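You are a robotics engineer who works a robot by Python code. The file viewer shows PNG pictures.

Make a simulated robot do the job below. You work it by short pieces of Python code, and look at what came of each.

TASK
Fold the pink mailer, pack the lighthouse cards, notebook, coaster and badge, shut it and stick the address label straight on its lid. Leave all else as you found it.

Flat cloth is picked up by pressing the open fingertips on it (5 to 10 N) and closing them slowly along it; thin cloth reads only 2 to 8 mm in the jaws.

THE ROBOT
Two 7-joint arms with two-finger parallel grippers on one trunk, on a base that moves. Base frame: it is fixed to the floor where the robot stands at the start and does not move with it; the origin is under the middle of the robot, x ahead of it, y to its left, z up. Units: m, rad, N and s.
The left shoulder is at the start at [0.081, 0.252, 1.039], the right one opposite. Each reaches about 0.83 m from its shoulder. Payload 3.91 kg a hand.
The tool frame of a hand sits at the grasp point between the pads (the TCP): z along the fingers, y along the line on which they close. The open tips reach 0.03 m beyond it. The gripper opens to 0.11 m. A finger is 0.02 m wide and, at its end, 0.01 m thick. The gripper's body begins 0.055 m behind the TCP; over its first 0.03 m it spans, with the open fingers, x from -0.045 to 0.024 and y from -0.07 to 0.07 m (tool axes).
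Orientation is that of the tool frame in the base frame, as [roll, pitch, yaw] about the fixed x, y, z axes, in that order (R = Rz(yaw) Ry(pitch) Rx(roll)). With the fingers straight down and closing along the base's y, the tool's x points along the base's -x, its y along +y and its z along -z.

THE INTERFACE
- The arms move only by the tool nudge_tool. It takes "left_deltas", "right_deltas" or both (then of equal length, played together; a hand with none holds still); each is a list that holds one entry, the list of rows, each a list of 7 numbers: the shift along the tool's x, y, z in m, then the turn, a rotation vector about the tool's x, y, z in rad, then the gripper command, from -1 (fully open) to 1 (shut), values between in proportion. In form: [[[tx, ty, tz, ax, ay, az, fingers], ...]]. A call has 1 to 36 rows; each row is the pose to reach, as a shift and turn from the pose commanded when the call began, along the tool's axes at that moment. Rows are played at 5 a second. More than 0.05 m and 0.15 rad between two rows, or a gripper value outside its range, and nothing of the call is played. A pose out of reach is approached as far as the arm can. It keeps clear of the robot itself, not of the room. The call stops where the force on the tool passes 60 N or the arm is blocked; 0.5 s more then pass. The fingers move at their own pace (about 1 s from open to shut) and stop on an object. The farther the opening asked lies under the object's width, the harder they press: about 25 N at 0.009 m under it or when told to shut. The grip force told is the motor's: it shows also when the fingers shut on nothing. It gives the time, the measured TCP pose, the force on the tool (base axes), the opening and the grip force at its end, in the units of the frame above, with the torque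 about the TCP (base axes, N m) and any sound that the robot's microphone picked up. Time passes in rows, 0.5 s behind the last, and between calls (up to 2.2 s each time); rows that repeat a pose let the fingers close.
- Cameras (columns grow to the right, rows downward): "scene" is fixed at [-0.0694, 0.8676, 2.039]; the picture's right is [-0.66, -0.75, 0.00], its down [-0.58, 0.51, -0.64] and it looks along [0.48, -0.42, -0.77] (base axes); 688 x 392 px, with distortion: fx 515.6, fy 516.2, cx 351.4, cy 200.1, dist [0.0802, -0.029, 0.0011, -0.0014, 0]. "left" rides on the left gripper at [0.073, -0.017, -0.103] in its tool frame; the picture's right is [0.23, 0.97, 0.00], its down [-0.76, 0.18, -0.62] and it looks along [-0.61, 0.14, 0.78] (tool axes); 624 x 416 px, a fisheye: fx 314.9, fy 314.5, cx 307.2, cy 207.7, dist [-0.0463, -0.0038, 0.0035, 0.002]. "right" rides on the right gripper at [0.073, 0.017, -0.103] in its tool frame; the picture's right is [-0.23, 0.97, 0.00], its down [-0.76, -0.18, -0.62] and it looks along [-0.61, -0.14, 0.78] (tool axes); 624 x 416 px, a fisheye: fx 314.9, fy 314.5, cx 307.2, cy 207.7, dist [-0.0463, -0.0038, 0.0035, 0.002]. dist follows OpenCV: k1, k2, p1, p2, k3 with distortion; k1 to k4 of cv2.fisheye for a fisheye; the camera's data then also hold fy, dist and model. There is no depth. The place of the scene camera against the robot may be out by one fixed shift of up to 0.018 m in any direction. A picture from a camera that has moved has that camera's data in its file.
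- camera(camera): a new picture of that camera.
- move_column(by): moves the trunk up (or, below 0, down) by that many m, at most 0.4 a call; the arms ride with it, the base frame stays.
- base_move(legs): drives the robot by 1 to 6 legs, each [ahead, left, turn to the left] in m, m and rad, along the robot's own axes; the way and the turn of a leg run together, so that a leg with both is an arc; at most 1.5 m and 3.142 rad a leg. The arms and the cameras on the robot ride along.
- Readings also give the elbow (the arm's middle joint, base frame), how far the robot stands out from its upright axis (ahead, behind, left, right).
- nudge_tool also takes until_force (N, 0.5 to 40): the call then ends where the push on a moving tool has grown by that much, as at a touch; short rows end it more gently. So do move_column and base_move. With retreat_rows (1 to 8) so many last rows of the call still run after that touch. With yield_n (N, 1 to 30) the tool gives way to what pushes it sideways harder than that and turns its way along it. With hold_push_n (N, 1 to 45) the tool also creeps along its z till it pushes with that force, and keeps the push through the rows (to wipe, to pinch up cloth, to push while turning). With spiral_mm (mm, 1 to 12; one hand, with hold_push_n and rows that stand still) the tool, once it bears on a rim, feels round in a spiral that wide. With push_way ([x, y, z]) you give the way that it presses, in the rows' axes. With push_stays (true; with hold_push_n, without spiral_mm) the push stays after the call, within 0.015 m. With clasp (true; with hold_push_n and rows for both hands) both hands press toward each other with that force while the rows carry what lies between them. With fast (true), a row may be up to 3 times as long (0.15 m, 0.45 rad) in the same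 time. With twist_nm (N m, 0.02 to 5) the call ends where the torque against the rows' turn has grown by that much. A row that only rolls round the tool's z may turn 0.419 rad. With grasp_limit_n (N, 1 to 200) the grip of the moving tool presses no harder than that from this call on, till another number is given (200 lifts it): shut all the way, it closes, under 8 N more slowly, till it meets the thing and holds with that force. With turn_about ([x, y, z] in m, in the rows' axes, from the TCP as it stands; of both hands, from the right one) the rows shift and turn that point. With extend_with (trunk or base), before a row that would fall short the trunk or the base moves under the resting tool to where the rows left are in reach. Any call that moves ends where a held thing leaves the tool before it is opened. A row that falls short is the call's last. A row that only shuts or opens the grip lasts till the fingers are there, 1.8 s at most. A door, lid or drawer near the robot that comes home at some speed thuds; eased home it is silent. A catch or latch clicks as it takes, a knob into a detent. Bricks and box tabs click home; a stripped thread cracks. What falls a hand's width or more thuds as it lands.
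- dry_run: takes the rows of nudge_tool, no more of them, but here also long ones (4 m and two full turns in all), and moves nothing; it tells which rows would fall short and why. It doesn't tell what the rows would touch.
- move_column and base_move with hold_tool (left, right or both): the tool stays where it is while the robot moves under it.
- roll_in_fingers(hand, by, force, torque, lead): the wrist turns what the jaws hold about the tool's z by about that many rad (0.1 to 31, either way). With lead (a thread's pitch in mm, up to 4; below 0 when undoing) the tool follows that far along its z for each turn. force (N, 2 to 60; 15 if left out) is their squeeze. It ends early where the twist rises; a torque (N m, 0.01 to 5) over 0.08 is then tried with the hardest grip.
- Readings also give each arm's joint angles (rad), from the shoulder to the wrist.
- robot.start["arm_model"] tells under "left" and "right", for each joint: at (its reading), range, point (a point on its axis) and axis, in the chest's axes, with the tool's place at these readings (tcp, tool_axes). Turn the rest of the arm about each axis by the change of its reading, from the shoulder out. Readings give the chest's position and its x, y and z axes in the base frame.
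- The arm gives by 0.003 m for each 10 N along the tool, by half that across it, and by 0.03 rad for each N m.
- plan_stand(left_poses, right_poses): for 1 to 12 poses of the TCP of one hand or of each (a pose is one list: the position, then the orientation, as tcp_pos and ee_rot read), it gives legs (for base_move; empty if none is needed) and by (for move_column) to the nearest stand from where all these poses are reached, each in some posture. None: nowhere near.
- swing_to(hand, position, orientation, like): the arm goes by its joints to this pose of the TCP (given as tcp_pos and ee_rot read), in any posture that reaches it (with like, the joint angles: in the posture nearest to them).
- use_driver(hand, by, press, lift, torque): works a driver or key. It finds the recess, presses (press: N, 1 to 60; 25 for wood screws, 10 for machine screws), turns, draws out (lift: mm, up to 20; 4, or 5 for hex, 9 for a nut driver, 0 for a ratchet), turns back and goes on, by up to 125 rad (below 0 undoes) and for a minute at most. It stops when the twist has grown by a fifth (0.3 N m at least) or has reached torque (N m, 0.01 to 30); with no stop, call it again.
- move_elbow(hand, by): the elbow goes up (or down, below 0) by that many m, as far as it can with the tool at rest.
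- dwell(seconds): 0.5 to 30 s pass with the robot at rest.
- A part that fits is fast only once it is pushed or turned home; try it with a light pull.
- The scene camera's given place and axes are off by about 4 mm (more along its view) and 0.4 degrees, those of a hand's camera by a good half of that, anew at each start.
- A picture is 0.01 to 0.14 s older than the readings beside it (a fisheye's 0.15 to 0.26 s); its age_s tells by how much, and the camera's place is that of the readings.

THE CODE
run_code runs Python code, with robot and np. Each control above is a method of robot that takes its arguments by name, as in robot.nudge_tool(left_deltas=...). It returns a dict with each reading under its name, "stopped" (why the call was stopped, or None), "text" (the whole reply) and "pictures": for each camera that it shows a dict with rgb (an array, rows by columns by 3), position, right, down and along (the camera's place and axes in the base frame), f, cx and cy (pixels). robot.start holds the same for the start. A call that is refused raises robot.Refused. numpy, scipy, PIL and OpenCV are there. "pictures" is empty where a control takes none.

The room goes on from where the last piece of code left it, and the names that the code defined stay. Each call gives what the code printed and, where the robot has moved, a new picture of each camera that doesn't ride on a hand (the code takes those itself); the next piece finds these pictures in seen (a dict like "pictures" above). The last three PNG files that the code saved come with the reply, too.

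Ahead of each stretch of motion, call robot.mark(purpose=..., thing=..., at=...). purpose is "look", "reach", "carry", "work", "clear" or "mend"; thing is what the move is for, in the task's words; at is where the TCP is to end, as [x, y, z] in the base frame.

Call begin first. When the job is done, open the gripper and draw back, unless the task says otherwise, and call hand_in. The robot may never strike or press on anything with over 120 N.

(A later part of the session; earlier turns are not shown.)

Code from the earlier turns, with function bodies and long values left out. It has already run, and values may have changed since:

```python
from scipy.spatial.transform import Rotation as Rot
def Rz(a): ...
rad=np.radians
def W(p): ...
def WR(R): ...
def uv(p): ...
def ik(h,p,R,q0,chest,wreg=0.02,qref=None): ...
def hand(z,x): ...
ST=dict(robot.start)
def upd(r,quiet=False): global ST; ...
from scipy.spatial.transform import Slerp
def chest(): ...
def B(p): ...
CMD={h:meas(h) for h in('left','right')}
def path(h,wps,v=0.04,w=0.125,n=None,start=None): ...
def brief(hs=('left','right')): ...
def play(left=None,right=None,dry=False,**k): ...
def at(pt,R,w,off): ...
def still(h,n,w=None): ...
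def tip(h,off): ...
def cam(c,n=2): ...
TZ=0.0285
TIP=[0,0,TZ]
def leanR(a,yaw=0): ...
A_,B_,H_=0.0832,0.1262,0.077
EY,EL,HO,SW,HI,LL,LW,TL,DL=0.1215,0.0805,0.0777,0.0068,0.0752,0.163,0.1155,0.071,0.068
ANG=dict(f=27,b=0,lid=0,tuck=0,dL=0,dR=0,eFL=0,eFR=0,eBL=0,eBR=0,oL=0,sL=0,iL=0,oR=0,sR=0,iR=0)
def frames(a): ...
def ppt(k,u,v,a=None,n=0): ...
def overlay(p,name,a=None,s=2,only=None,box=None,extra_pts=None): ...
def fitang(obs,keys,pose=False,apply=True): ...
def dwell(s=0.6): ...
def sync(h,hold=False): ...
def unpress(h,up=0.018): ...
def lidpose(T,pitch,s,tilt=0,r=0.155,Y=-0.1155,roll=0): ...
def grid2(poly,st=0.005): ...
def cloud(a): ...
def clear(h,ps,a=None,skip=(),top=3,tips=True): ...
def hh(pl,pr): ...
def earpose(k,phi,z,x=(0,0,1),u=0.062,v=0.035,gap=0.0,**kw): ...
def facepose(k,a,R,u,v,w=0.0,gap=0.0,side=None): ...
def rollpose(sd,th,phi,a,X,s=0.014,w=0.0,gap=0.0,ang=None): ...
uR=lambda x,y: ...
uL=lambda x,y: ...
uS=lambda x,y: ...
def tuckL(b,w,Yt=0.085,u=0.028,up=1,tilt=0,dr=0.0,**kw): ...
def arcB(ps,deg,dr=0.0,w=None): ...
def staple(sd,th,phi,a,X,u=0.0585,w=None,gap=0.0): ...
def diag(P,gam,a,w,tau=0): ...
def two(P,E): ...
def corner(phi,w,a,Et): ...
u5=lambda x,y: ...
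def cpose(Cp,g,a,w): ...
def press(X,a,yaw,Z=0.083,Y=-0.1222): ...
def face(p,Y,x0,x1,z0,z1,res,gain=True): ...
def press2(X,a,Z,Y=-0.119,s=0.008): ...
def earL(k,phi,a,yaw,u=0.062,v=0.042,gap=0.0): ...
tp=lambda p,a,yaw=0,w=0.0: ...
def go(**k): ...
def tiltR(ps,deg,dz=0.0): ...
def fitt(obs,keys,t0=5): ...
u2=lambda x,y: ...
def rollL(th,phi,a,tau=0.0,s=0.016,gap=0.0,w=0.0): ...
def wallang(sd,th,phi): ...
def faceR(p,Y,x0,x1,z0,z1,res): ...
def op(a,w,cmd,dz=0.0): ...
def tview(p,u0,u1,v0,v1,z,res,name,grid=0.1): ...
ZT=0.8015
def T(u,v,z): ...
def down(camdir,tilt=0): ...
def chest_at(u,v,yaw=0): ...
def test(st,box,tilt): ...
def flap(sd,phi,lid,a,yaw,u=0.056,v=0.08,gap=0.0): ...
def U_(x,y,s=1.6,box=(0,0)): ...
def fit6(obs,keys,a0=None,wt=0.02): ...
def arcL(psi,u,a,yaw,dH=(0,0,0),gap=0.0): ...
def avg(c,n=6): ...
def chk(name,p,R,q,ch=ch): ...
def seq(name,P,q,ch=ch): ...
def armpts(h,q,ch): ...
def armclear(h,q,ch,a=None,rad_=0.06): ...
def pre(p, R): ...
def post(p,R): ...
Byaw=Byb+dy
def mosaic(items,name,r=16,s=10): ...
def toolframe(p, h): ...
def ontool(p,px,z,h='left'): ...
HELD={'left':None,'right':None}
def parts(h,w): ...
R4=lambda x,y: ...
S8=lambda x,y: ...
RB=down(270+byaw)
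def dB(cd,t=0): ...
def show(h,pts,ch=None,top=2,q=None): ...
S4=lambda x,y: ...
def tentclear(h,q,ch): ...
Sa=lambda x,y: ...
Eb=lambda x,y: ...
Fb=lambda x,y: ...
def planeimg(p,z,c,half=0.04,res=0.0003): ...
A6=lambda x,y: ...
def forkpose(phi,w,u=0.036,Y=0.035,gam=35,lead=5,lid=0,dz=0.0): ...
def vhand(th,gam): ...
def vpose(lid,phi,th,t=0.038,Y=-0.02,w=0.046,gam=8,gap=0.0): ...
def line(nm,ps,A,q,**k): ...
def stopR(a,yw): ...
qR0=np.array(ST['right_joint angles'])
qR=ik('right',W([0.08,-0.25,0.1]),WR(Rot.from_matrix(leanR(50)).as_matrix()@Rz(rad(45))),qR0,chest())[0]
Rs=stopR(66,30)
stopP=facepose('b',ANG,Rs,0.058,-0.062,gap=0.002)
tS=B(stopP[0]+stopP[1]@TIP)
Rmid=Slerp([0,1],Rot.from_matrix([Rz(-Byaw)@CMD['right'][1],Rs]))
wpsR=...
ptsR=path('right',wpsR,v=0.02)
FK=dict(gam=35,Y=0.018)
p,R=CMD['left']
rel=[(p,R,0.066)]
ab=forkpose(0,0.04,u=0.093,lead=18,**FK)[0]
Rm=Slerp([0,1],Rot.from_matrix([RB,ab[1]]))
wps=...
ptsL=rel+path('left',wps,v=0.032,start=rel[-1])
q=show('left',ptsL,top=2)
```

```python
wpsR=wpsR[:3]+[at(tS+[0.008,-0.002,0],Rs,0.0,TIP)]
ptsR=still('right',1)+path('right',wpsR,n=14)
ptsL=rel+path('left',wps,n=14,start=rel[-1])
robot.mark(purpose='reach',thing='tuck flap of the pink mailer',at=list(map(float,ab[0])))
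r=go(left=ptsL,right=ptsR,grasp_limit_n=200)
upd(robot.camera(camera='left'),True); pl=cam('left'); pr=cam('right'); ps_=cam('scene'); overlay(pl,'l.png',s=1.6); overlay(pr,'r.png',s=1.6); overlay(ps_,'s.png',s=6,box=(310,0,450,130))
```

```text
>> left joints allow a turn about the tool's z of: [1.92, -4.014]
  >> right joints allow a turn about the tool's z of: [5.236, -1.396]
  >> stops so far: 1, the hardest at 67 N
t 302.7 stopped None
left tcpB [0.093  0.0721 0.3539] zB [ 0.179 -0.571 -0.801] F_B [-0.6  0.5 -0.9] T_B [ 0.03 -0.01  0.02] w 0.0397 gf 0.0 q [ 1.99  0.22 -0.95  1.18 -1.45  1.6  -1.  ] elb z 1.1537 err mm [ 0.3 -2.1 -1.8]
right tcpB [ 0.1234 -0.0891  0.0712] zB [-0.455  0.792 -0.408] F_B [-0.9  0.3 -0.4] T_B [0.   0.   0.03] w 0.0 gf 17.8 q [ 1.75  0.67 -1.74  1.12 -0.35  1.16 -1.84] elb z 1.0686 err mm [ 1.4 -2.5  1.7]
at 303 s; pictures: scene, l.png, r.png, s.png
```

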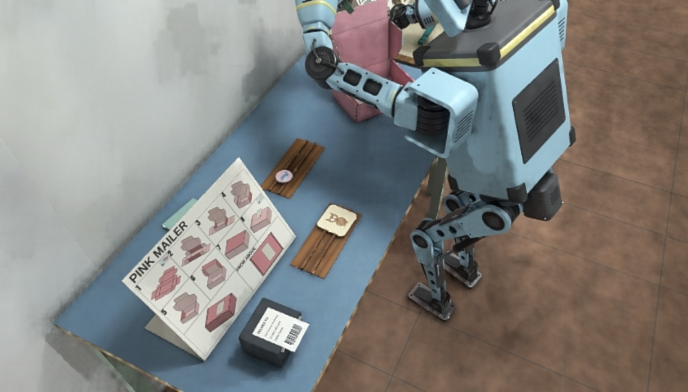

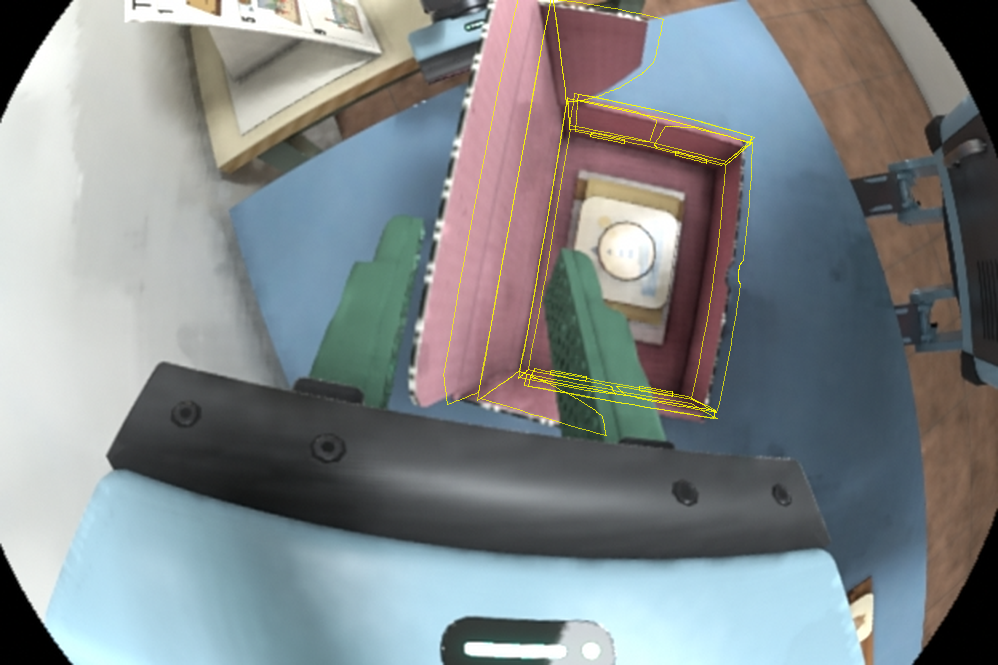

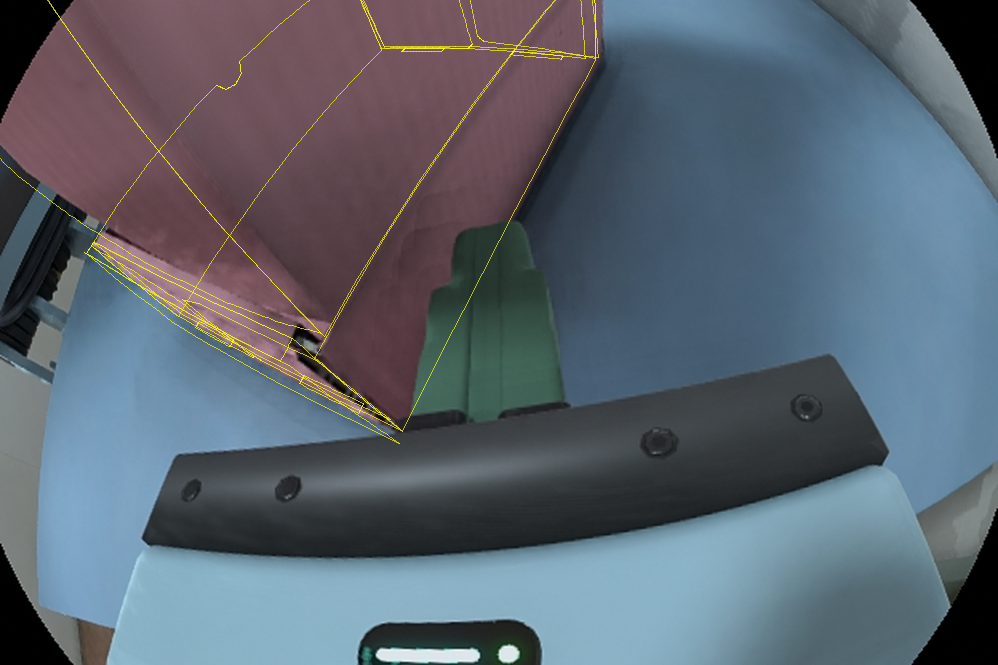

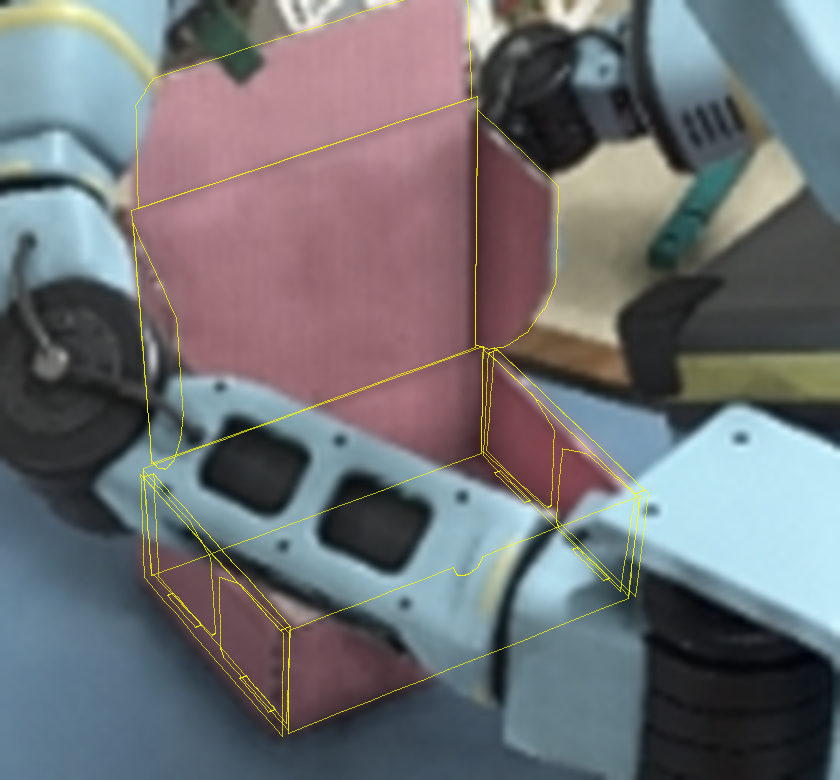

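```python
upd(robot.camera(camera='left'),True); pl=avg('left',2); pr=avg('right',2); brief()
overlay(pl,'l.png',s=3,box=(230,0,500,290)); overlay(pr,'r.png',s=3,box=(30,0,400,300))
```

```text
left tcpB [0.093  0.0721 0.3539] zB [ 0.179 -0.571 -0.801] F_B [-0.6  0.5 -0.9] T_B [ 0.03 -0.01  0.02] w 0.0397 gf 0.0 q [ 1.99  0.22 -0.95  1.18 -1.45  1.6  -1.  ] elb z 1.1537 err mm [ 0.3 -2.1 -1.8]
right tcpB [ 0.1234 -0.0891  0.0712] zB [-0.455  0.792 -0.408] F_B [-0.9  0.3 -0.4] T_B [0.   0.   0.03] w 0.0 gf 17.8 q [ 1.75  0.67 -1.74  1.12 -0.35  1.16 -1.84] elb z 1.0686 err mm [ 1.4 -2.5  1.7]
at 303 s; pictures: l.png, r.png
```

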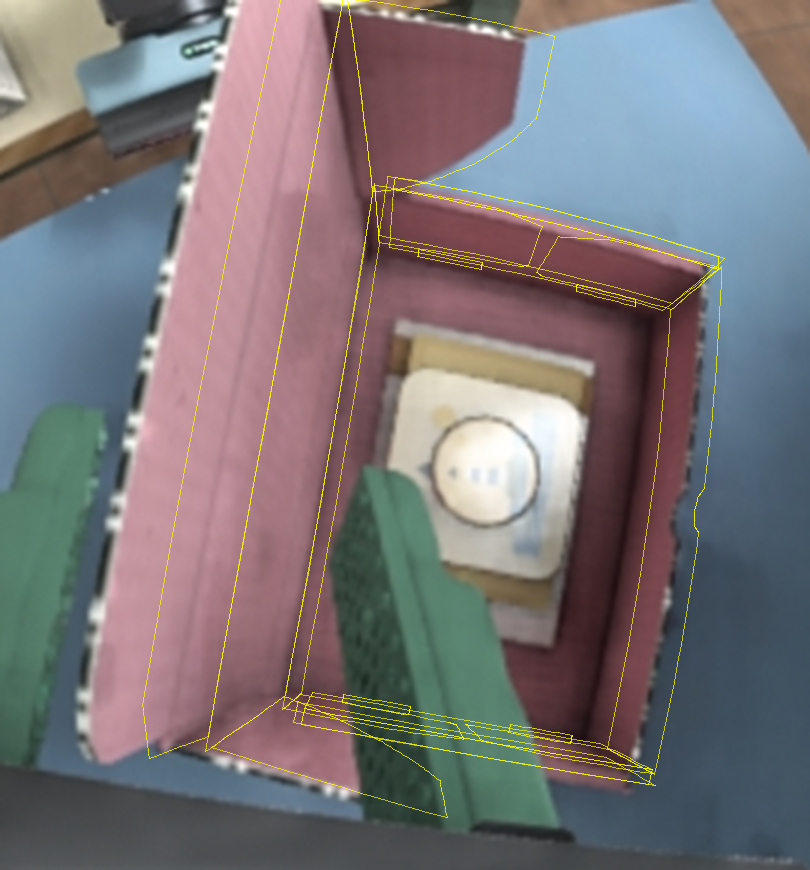

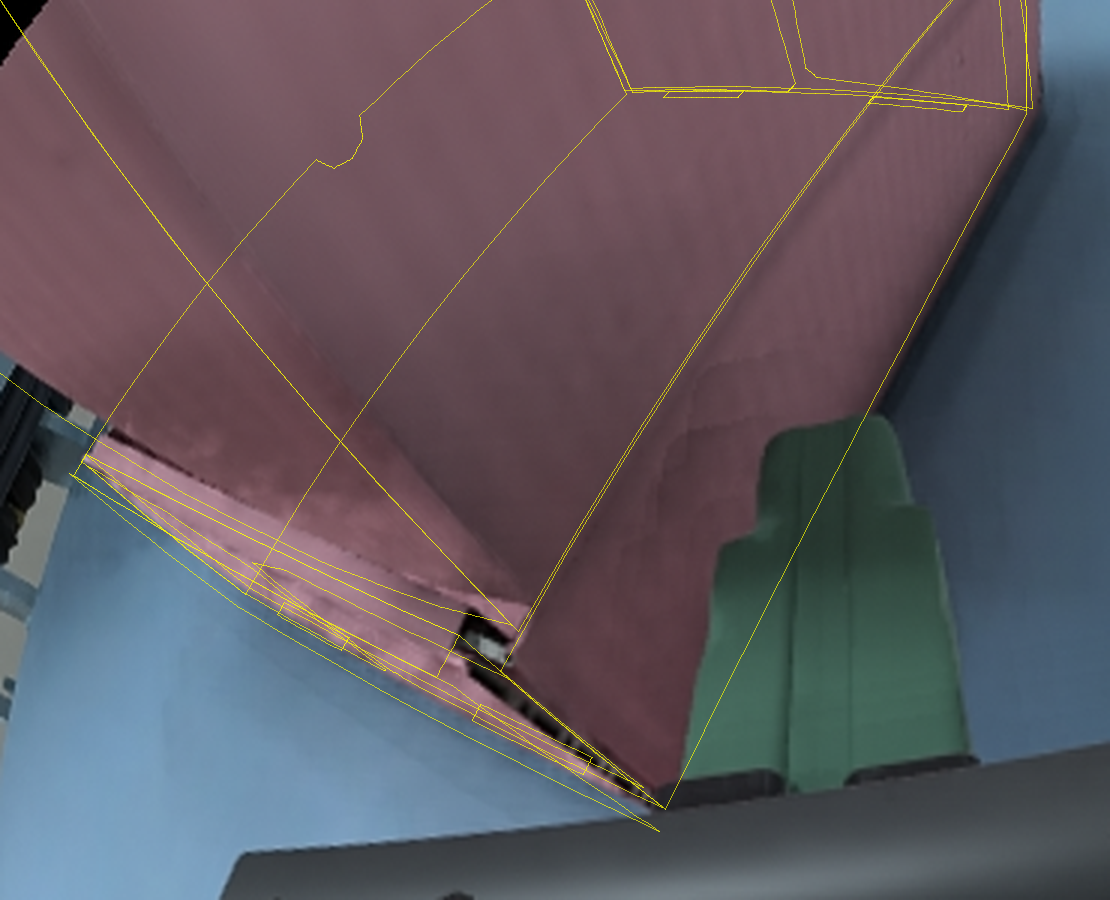

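```python
dwell(0.5); brief(); pl=avg('left',2); pr=avg('right',2)
overlay(pl,'l.png',s=3,box=(230,0,500,290)); overlay(pr,'r.png',s=3,box=(30,0,400,300))
```

```text
>> left_mean force: [0.25, 0.27, -0.7]
  >> right_mean force: [-0.5, -0.11, -0.24]
  >> stops so far: 1, the hardest at 67 N
left F_B [ 0.2   0.31 -0.7 ] T_B [0.016 0.023 0.02 ]
right F_B [-0.47 -0.2  -0.24] T_B [-0.004  0.02   0.03 ]
left tcpB [0.0926 0.0722 0.3537] zB [ 0.184 -0.57  -0.801] F_B [ 0.6 -0.4  0.6] T_B [0.02 0.02 0.02] w 0.0397 gf 0.1 q [ 1.98  0.22 -0.95  1.18 -1.45  1.6  -1.  ] elb z 1.1537 err mm [-0.2 -2.  -2. ]
right tcpB [ 0.1236 -0.0893  0.0714] zB [-0.454  0.792 -0.408] F_B [ 0.9 -0.3  0. ] T_B [-0.    0.02  0.03] w 0.0 gf 18.1 q [ 1.75  0.67 -1.74  1.12 -0.35  1.16 -1.84] elb z 1.0686 err mm [ 1.6 -2.8  1.9]
at 303 s; pictures: scene, l.png, r.png
```

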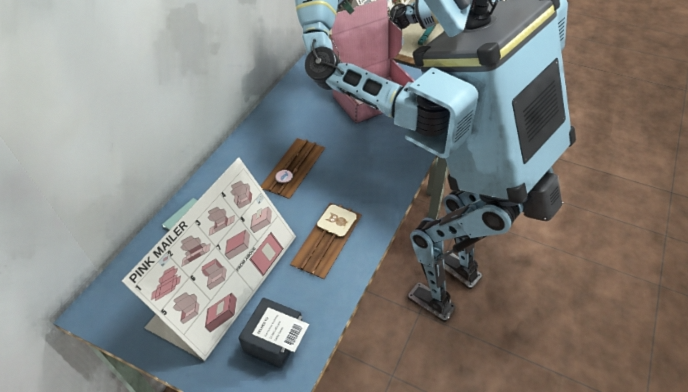

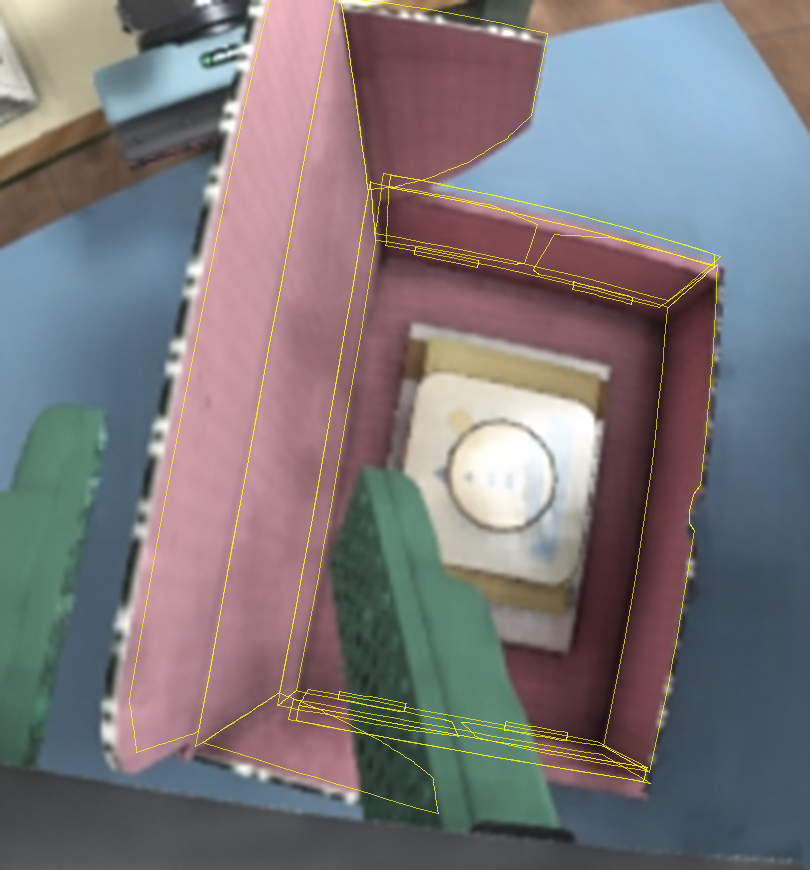

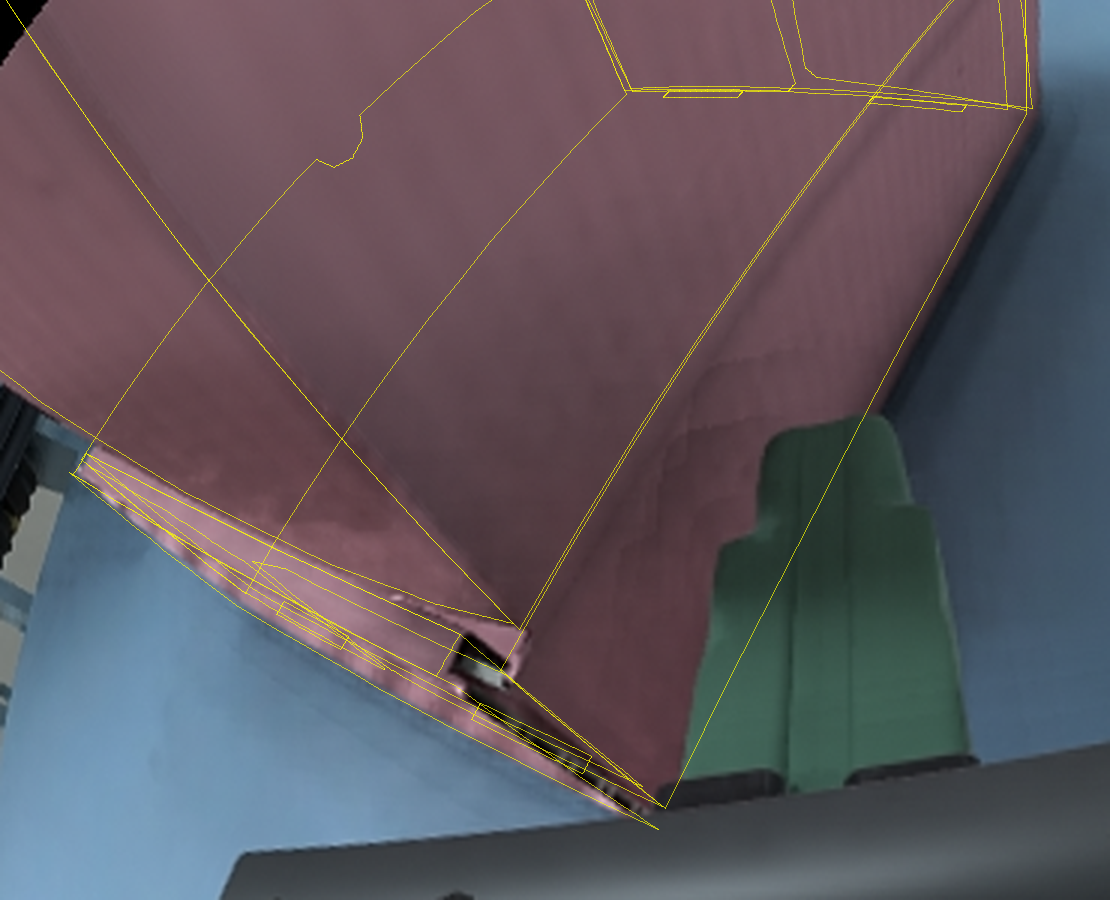

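```python
L3=lambda x,y:U_(x,y,3,(230,0)); R3=lambda x,y:U_(x,y,3,(30,0))
obs=[(pl,L3(381,250),None,A_-0.001,-0.117),(pl,L3(668,313),None,-A_+0.001,-0.117),(pl,L3(648,797),'oL',HO,-0.0815),(pl,L3(722,267),'oR',HO,-0.0815),(pl,L3(107,712),'tuck',0.071,0.096),(pl,L3(183,756),'lid',LL,LW),(pl,L3(547,38),'dR',0.068,0.132),(pr,R3(528,630),'lid',0,-LW),(pr,R3(1034,115),None,A_,0.124)]
fitang(obs,['b','lid','tuck','dR'],pose=True)
overlay(pl,'l.png',s=3,box=(230,0,500,290))
l0=ANG['lid']; ANG['tuck']=0
stopP=facepose('b',ANG,Rs,0.058,-0.062,gap=0.0005); print(B(stopP[0]+stopP[1]@TIP),tip('right',TIP))
on=forkpose(0,0.034,lead=15,lid=l0,**FK)[0]
K=[(4,0.02,11,l0+0.5,0),(14,0.007,6,l0+1.5,-0.001),(32,0.007,6,l0+2.5,-0.002),(50,0.007,6,l0+3,-0.003),(68,0.007,6,l0+3,-0.003),(84,0.007,6,l0+3,-0.003)]
fk_=[forkpose(ph,w,lead=ld,lid=li,dz=dz,**FK) for ph,w,ld,li,dz in K]
q=line('on',on,ANG,np.array(ST['left_joint angles']))
for (ps,A),k in zip(fk_,K): q=line(str(k[0]),ps,A,q,skip=('tuck',))
```

```text
pose mm,deg [-1.04  2.78 -0.63] {'b': np.float64(82.9), 'lid': np.float64(2.1), 'tuck': np.float64(-1.2), 'dR': np.float64(78.2)} res px [-0.3  1.   0.2  3.  -1.7 -2.3 -0.5 -1.4  0.7 -3.1  0.5 -1.8 -0.2  0.   1.2 -2.7 -1.1 -2.3]
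[ 0.1021 -0.062   0.0573] [ 0.1124 -0.0683  0.0598]
on [0.11  0.034 0.3  ] body/tuck 10 tip+/tuck 10 fin-/tuck 11 forearm/tuck 92 [ 1.92  0.14 -1.    1.11 -1.49  1.54 -1.01] 
4 [0.105 0.034 0.3  ] tip+/lid 29 tip-/lid 35 fin+/lid 45 forearm/tuck 91 [ 1.91  0.16 -1.    1.15 -1.49  1.54 -0.99] 
14 [0.091 0.034 0.298] tip+/lid 28 tip-/lid 30 fin+/lid 44 forearm/tuck 91 [ 1.87  0.23 -1.    1.34 -1.54  1.46 -0.95] 
32 [0.07  0.034 0.291] tip+/lid 28 tip-/lid 29 fin+/lid 44 forearm/tuck 90 [ 1.75  0.39 -1.    1.7  -1.76  1.21 -0.93] 
50 [0.054 0.034 0.277] tip+/lid 28 tip-/lid 28 fin+/lid 43 forearm/tuck 90 [ 1.62  0.5  -1.01  1.94 -2.04  0.97 -0.92] 
68 [0.044 0.034 0.262] tip+/lid 28 tip-/lid 29 body/dL 31 forearm/tuck 91 [ 1.44  0.56 -1.02  2.06 -2.39  0.72 -0.94] 
84 [0.04  0.034 0.246] body/dL 25 tip+/lid 29 tip-/lid 30 forearm/tuck 92 [ 1.25  0.56 -0.99  2.07 -2.71  0.47 -0.99]
at 303 s; pictures: l.png
```

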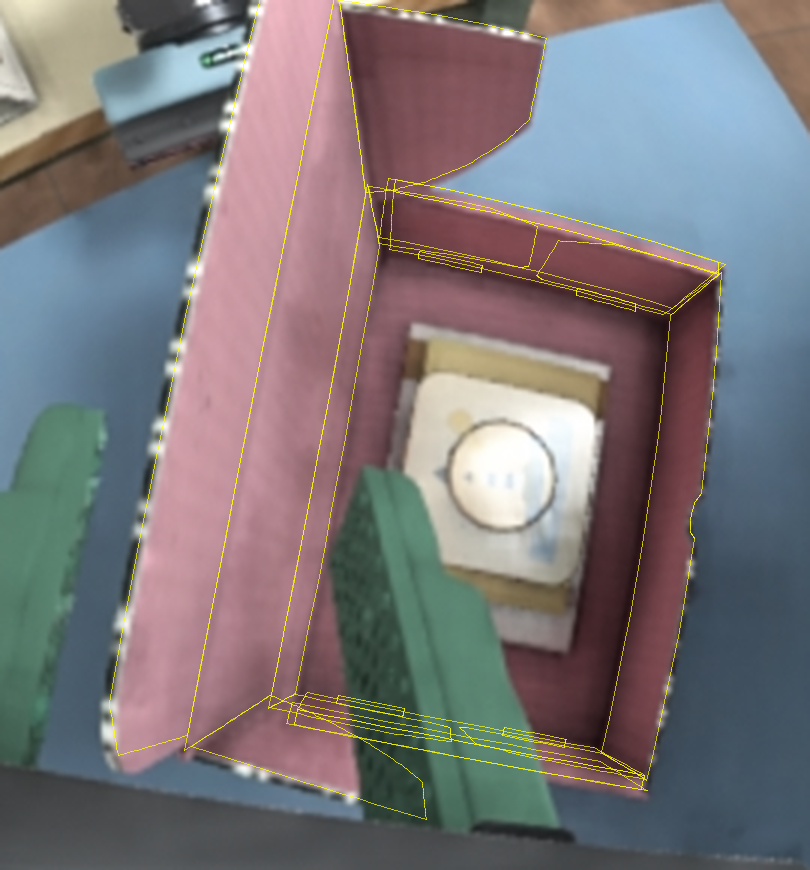

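```python
sync('right')
stopP=facepose('b',ANG,Rs,0.058,-0.062,gap=0.001)
ptsR=path('right',[stopP],n=4)
p1=path('left',[on],n=4)
ptsL=p1+path('left',[f[0] for f in fk_],v=0.012,w=0.11,start=p1[-1])
print(len(ptsL),[round(p[2],4) for p in ptsL])
robot.mark(purpose='work',thing='tuck flap of the pink mailer',at=list(map(float,ptsL[-1][0])))
r=go(left=ptsL+[ptsL[-1]],right=ptsR); A=fk_[-1][1]
pl=cam('left'); pr=cam('right'); ps_=cam('scene'); overlay(pl,'l.png',a=A,s=1.6); overlay(pr,'r.png',a=A,s=1.6); overlay(ps_,'s.png',a=A,s=6,box=(310,0,450,130))
```

```text
17 [0.0385, 0.037, 0.0355, 0.034, 0.014, 0.007, 0.007, 0.007, 0.007, 0.007, 0.007, 0.007, 0.007, 0.007, 0.007, 0.007, 0.007]
  >> left joints allow a turn about the tool's z of: [1.92, -4.189]
  >> right joints allow a turn about the tool's z of: [5.236, -1.396]
  >> stops so far: 1, the hardest at 67 N
  >> stopped in row 9 (left hand): the held thing left the tool; the commanded pose is now the measured one
t 305.2 stopped stopped in row 9 (left hand): the held thing left the tool; the commanded pose is now the measured one
left tcpB [0.0813 0.0309 0.2956] zB [ 0.328 -0.577 -0.748] F_B [-1.  -0.1  1.3] T_B [-0.07  0.25 -0.13] w 0.0056 gf 5.3 q [ 1.82  0.3  -1.    1.5  -1.61  1.36 -0.94] elb z 1.1018 err mm [-0.2  0.1  0.3]
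right tcpB [ 0.1164 -0.0853  0.0674] zB [-0.459  0.791 -0.405] F_B [-0.3 -0.9 -0.6] T_B [-0.03 -0.02 -0.01] w 0.0 gf 17.8 q [ 1.74  0.68 -1.74  1.18 -0.36  1.11 -1.82] elb z 1.0702 err mm [0. 0. 0.]
Traceback (most recent call last):
  File "code203", line 8, in <module>
    r=go(left=ptsL+[ptsL[-1]],right=ptsR); A=fk_[-1][1]
  File "code116", line 3, in go
    if r['stopped'] and not k.get('until_force'): raise RuntimeError('stopped: '+r['stopped'])
                                                  ^^^^^^^^^^^^^^^^^^^^^^^^^^^^^^^^^^^^^^^^^^^^
RuntimeError: stopped: stopped in row 9 (left hand): the held thing left the tool; the commanded pose is now the measured one
at 305 s; pictures: scene
```

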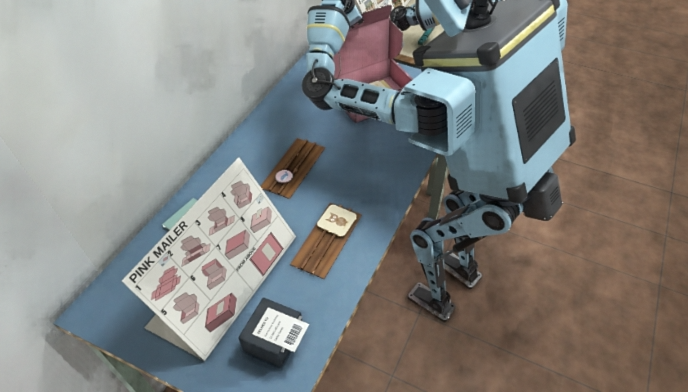

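```python
A=dict(ANG,tuck=22,lid=l0+2)
pl=cam('left'); pr=cam('right'); ps_=cam('scene'); overlay(pl,'l.png',a=A,s=1.6); overlay(pr,'r.png',a=A,s=1.6); overlay(ps_,'s.png',a=A,s=6,box=(310,0,450,130))
```

```text
at 305 s; pictures: l.png, r.png, s.png
```

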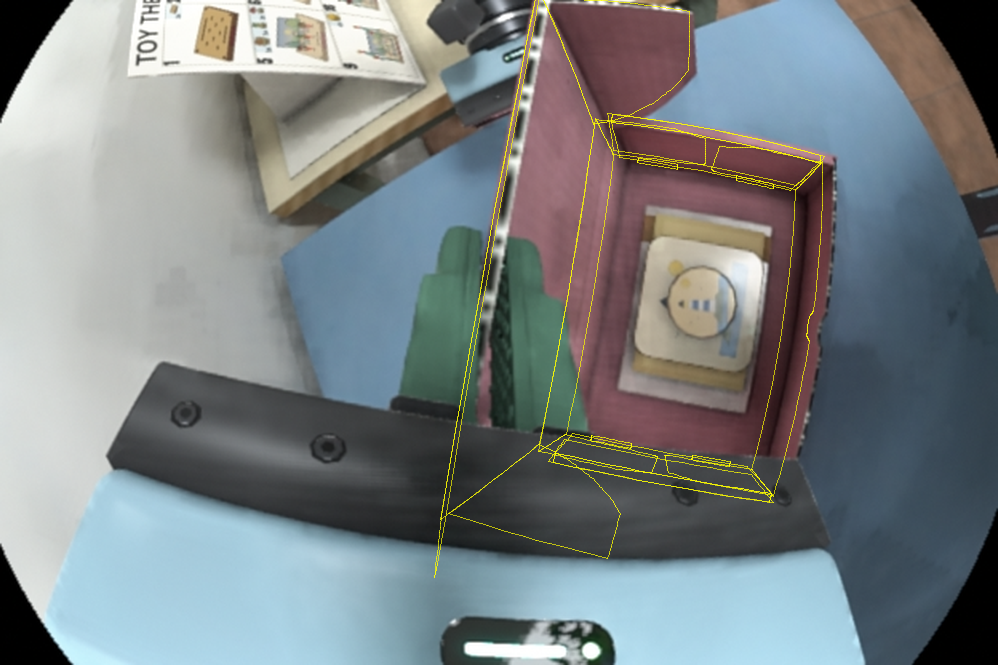

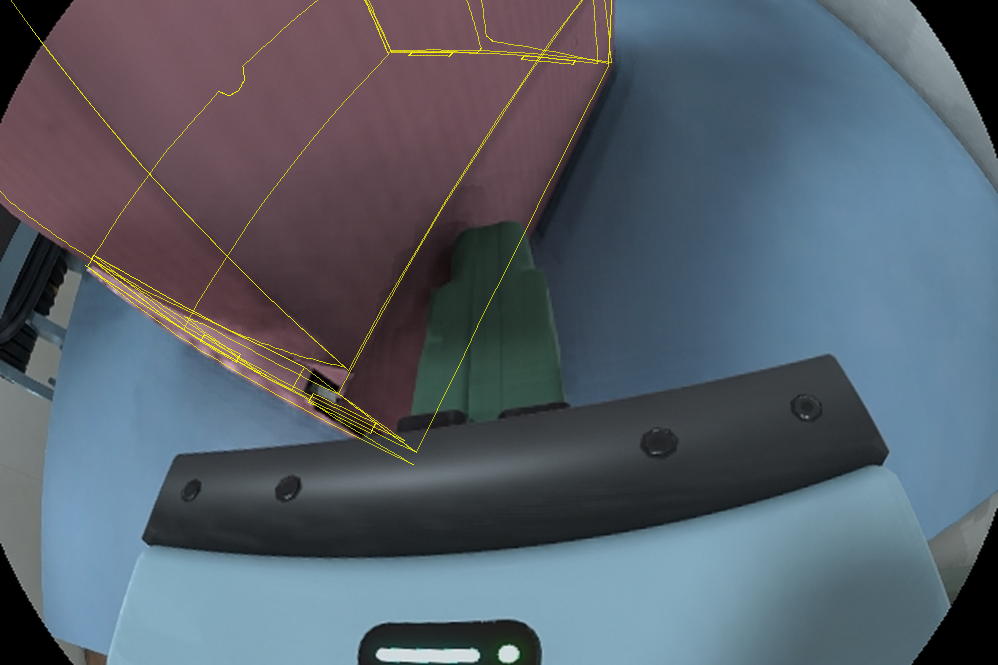

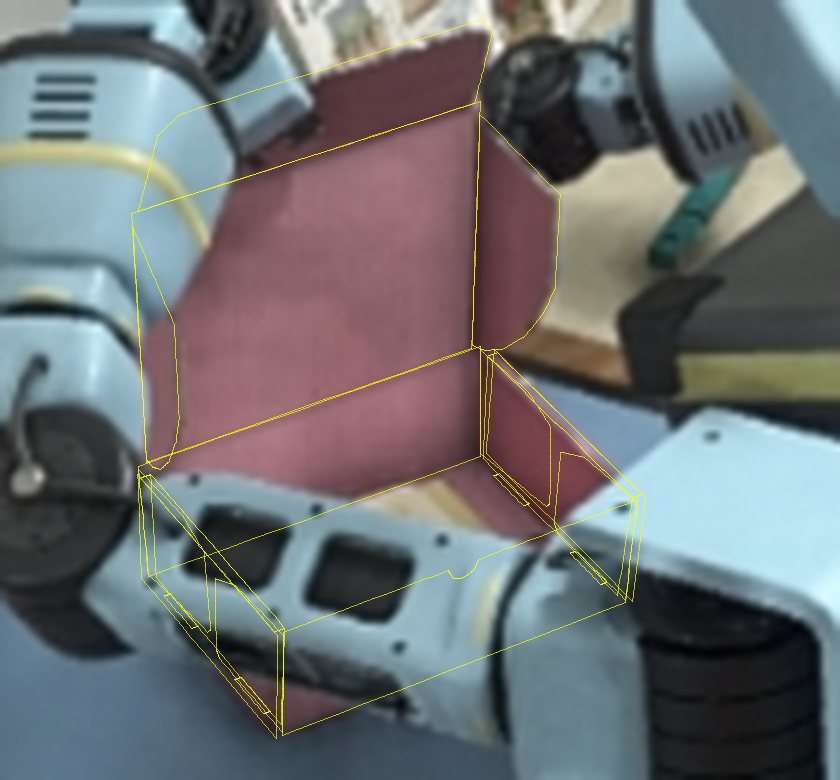

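```python
ptsL=path('left',[f[0] for f in fk_[2:]],v=0.012,w=0.11)
r=go(left=ptsL+[ptsL[-1]]); A=fk_[-1][1]; brief(['right'])
pl=cam('left'); pr=cam('right'); ps_=cam('scene'); overlay(pl,'l.png',a=A,s=1.6); overlay(pr,'r.png',a=A,s=1.6); overlay(ps_,'s.png',a=A,s=6,box=(310,0,450,130))
```

```text
>> left joints allow a turn about the tool's z of: [2.094, -2.793]
  >> stops so far: 1, the hardest at 67 N
t 307.9 stopped None
left tcpB [0.0395 0.0342 0.2478] zB [ 0.819 -0.573 -0.022] F_B [-1.6 -1.2  3.1] T_B [0.06 0.08 0.02] w 0.0081 gf 2.0 q [ 1.2   0.53 -0.92  2.07 -2.65  0.49 -1.1 ] elb z 0.9443 err mm [-0.1 -0.1  1.9]
right tcpB [ 0.116  -0.0852  0.0696] zB [-0.459  0.791 -0.405] F_B [0.9 1.2 0.2] T_B [-0.04 -0.02 -0.02] w 0.0 gf 18.4 q [ 1.74  0.68 -1.74  1.18 -0.36  1.11 -1.82] elb z 1.0665 err mm [-0.3  0.1  2.2]
at 308 s; pictures: scene, l.png, r.png, s.png
```

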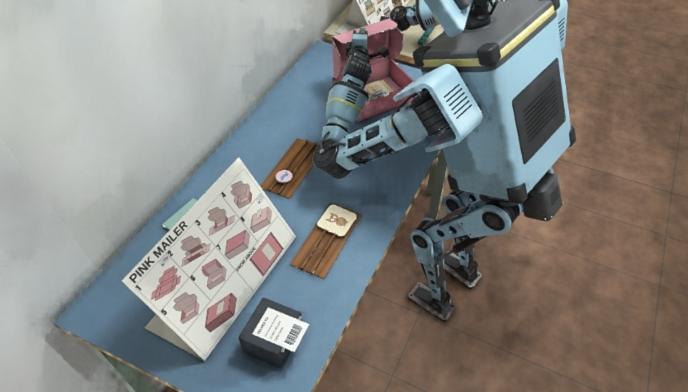

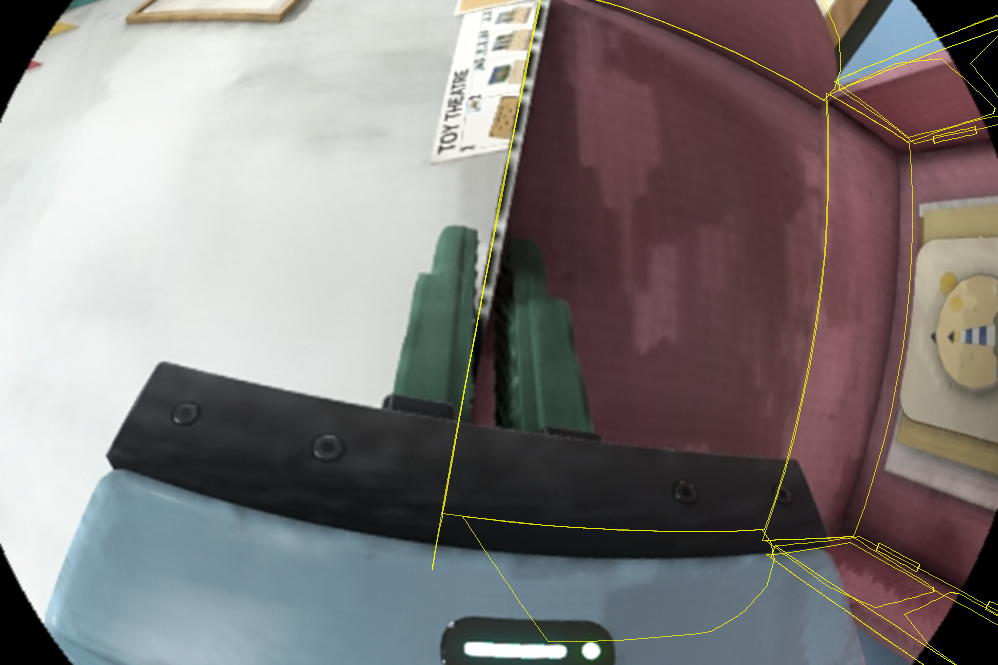

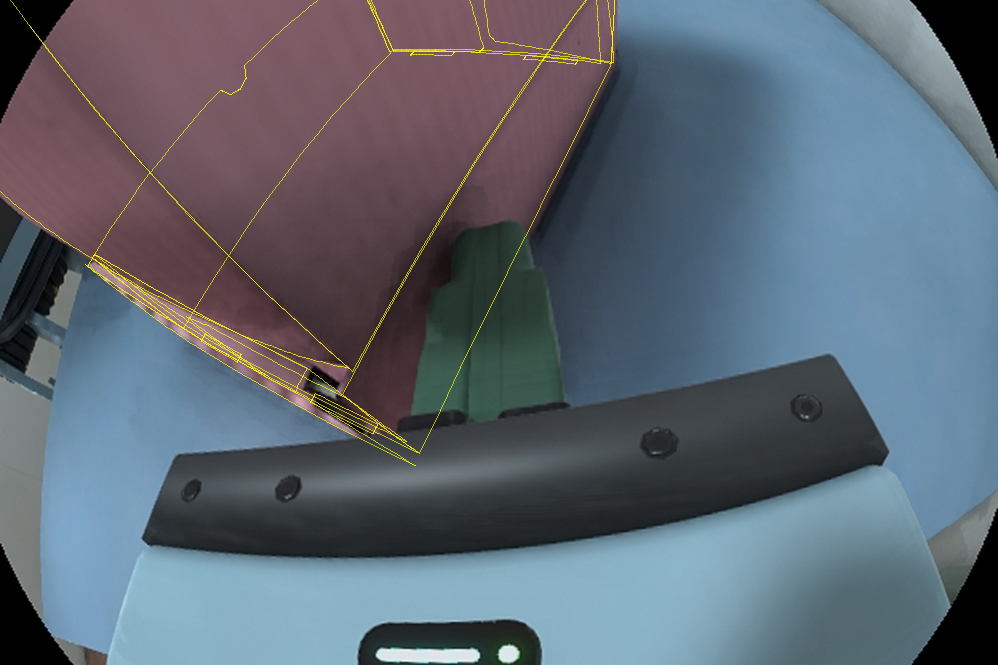

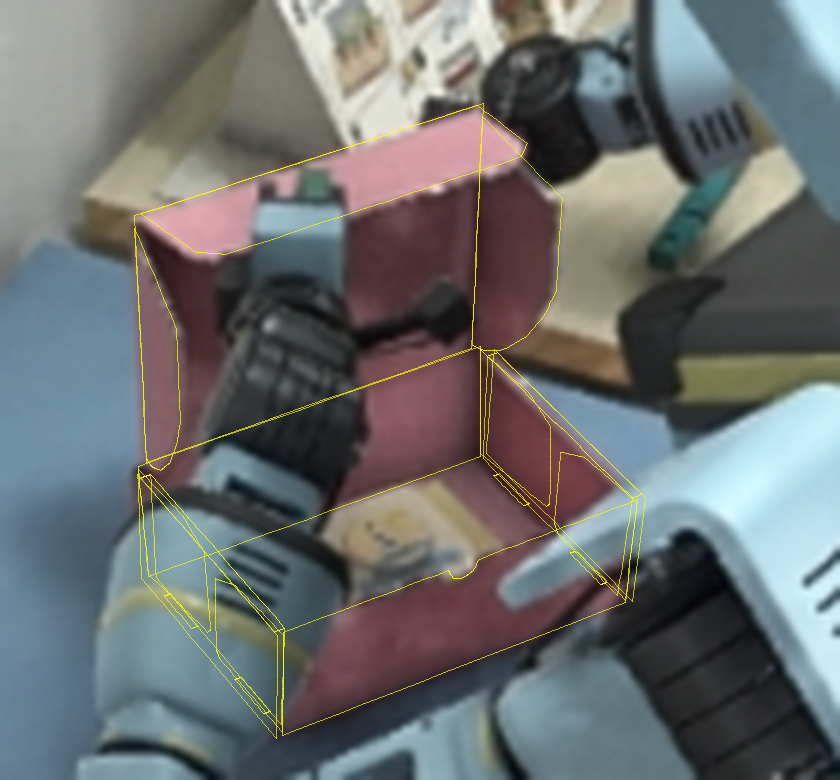

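```python
li=l0+1.5
VY=-0.035
def vpose(lid,phi,th,t=0.038,Y=VY,w=0.048,gam=10,gap=0.0):
    A=dict(ANG,tuck=phi,lid=lid); o,e,s,n=frames(A)['tuck']; R=vhand(th,gam); k=n@R; sup=0.0095*abs(k[0])+0.0045*abs(k[1])
    return at(o+t*e+Y*s-n*(sup+0.00125+gap),R,w,[0,w/2+0.0045,TZ]),A
v0=vpose(l0,44,98,gap=0.012)[0]
wps=[forkpose(72,0.016,lead=2,lid=li,**FK)[0],forkpose(56,0.03,u=0.042,lead=0,lid=li,**FK)[0],forkpose(43,0.04,u=0.072,lead=0,lid=l0,gam=30,Y=0.012)[0],
     vpose(l0,44,122,t=0.098,Y=0.025,gam=24,gap=-0.012)[0],vpose(l0,44,110,t=0.092,Y=0.0,gam=17,gap=0.018)[0],vpose(l0,44,102,t=0.062,Y=-0.025,gam=12,gap=0.024)[0],v0]
pts=path('left',wps,v=0.02,w=0.13)
q=np.array(ST['left_joint angles'])
for i,p in enumerate(pts):
    q=line(str(i),p,dict(ANG,tuck=41,lid=l0),q); print('        ',B(p[0]+p[1]@[0,p[2]/2+.0045,TZ]).round(3),clear('left',p,dict(ANG,tuck=49,lid=l0),top=2))
```

```text
0 [0.043 0.034 0.253] tip-/tuck 13 fin-/tuck 19 tip+/tuck 27 forearm/dL 101 [ 1.29  0.53 -0.94  2.07 -2.53  0.62 -1.05] 
         [0.065 0.018 0.239] tip-/tuck 8 fin-/tuck 12
1 [0.046 0.034 0.26 ] tip-/tuck 7 fin-/tuck 11 tip+/tuck 25 forearm/dL 107 [ 1.38  0.53 -0.96  2.05 -2.4   0.74 -1.01] 
         [0.065 0.018 0.242] tip-/tuck 2 fin-/tuck 3
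2 [0.049 0.035 0.267] tip-/tuck 1 fin-/tuck 3 body/tuck 22 forearm/tuck 109 [ 1.46  0.52 -0.96  2.03 -2.27  0.84 -0.98] 
         [0.064 0.019 0.244] fin-/tuck -3 tip-/tuck -3
3 [0.05  0.037 0.273] tip-/tuck -4 fin-/tuck -3 body/tuck 20 forearm/tuck 106 [ 1.53  0.51 -0.97  1.98 -2.13  0.94 -0.96] 
         [0.062 0.02  0.247] fin-/tuck -8 tip-/tuck -4
4 [0.051 0.039 0.282] fin-/tuck -7 tip-/tuck -4 body/tuck 23 forearm/tuck 107 [ 1.61  0.49 -0.96  1.93 -2.01  1.05 -0.93] 
         [0.057 0.023 0.252] fin-/tuck 3 tip-/tuck 3
5 [0.049 0.044 0.298] tip-/tuck 5 fin-/tuck 5 tip+/tuck 25 forearm/tuck 120 [ 1.69  0.46 -0.96  1.89 -1.92  1.18 -0.87] 
         [0.05  0.029 0.266] tip-/tuck 15 fin-/tuck 15
6 [0.047 0.047 0.317] tip-/tuck 17 tip+/tuck 21 fin-/tuck 21 forearm/tuck 136 [ 1.78  0.43 -0.96  1.82 -1.83  1.31 -0.82] 
         [0.043 0.033 0.283] tip+/tuck 11 fin+/tuck 18
7 [0.049 0.043 0.338] tip+/tuck 17 fin+/tuck 32 tip-/tuck 33 forearm/tuck 155 [ 1.87  0.38 -0.97  1.76 -1.8   1.41 -0.77] 
         [0.041 0.03  0.302] tip+/tuck 13 fin+/tuck 30
8 [0.052 0.035 0.352] tip+/tuck 23 fin+/tuck 41 tip-/tuck 46 forearm/tuck 164 [ 1.94  0.32 -0.99  1.68 -1.77  1.49 -0.74] 
         [0.041 0.023 0.315] tip+/tuck 24 fin+/tuck 42
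9 [0.066 0.023 0.359] tip+/tuck 24 fin+/tuck 42 tip-/tuck 56 forearm/tuck 162 [ 2.01  0.22 -1.02  1.53 -1.73  1.57 -0.74] 
         [0.052 0.013 0.323] tip+/tuck 27 fin+/tuck 44
10 [0.084 0.01  0.363] tip+/tuck 24 fin+/tuck 42 tip-/tuck 67 forearm/tuck 157 [ 2.08  0.12 -1.05  1.34 -1.71  1.63 -0.77] 
         [0.066 0.001 0.327] tip+/tuck 31 fin+/tuck 46
11 [ 0.097 -0.003  0.359] tip+/tuck 23 fin+/tuck 37 tip-/tuck 73 forearm/tuck 149 [ 2.11  0.03 -1.08  1.18 -1.7   1.67 -0.81] 
         [ 0.078 -0.01   0.324] tip+/tuck 32 fin+/tuck 44
12 [ 0.11  -0.015  0.347] tip+/tuck 22 fin+/tuck 29 tip+/lid 71 forearm/tuck 138 [ 2.13 -0.06 -1.12  1.03 -1.7   1.69 -0.85] 
         [ 0.088 -0.021  0.313] tip+/tuck 31 fin+/tuck 37
13 [ 0.117 -0.024  0.333] tip+/tuck 19 fin+/tuck 21 tip+/lid 58 forearm/tuck 128 [ 2.14 -0.13 -1.14  0.91 -1.7   1.71 -0.89] 
         [ 0.094 -0.029  0.3  ] tip+/tuck 26 fin+/tuck 31
14 [ 0.121 -0.03   0.313] tip+/tuck 10 fin+/tuck 13 tip+/lid 39 forearm/tuck 114 [ 2.13 -0.18 -1.16  0.82 -1.7   1.71 -0.92] 
         [ 0.097 -0.035  0.282] tip+/tuck 16 fin+/tuck 21
at 308 s; pictures: none, as the robot has not moved
```

```python
v0=vpose(l0,44,100,gap=0.013)[0]
wps[1]=forkpose(52,0.032,u=0.042,lead=0,lid=li,**FK)[0]; wps[-1]=v0
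pts=path('left',wps,v=0.02,w=0.13)
robot.mark(purpose='reach',thing='tuck flap of the pink mailer, from outside',at=list(map(float,v0[0])))
r=go(left=pts+[pts[-1]]); A=dict(ANG,tuck=44,lid=l0)
pl=cam('left'); pr=cam('right'); ps_=cam('scene'); overlay(pl,'l.png',a=A,s=1.6); overlay(pr,'r.png',a=A,s=1.6); overlay(ps_,'s.png',a=A,s=6,box=(310,0,450,130))
```

```text
>> left joints allow a turn about the tool's z of: [2.094, -3.84]
  >> stops so far: 1, the hardest at 67 N
t 311.2 stopped None
left tcpB [ 0.12   -0.0289  0.316 ] zB [ 0.183 -0.17  -0.968] F_B [-0.4  0.2 -0.3] T_B [-0.02  0.05 -0.02] w 0.0474 gf 0.1 q [ 2.12 -0.14 -1.15  0.91 -1.74  1.7  -0.88] elb z 1.1918 err mm [-0.9  1.1  1.1]
at 311 s; pictures: scene, l.png, r.png, s.png
```

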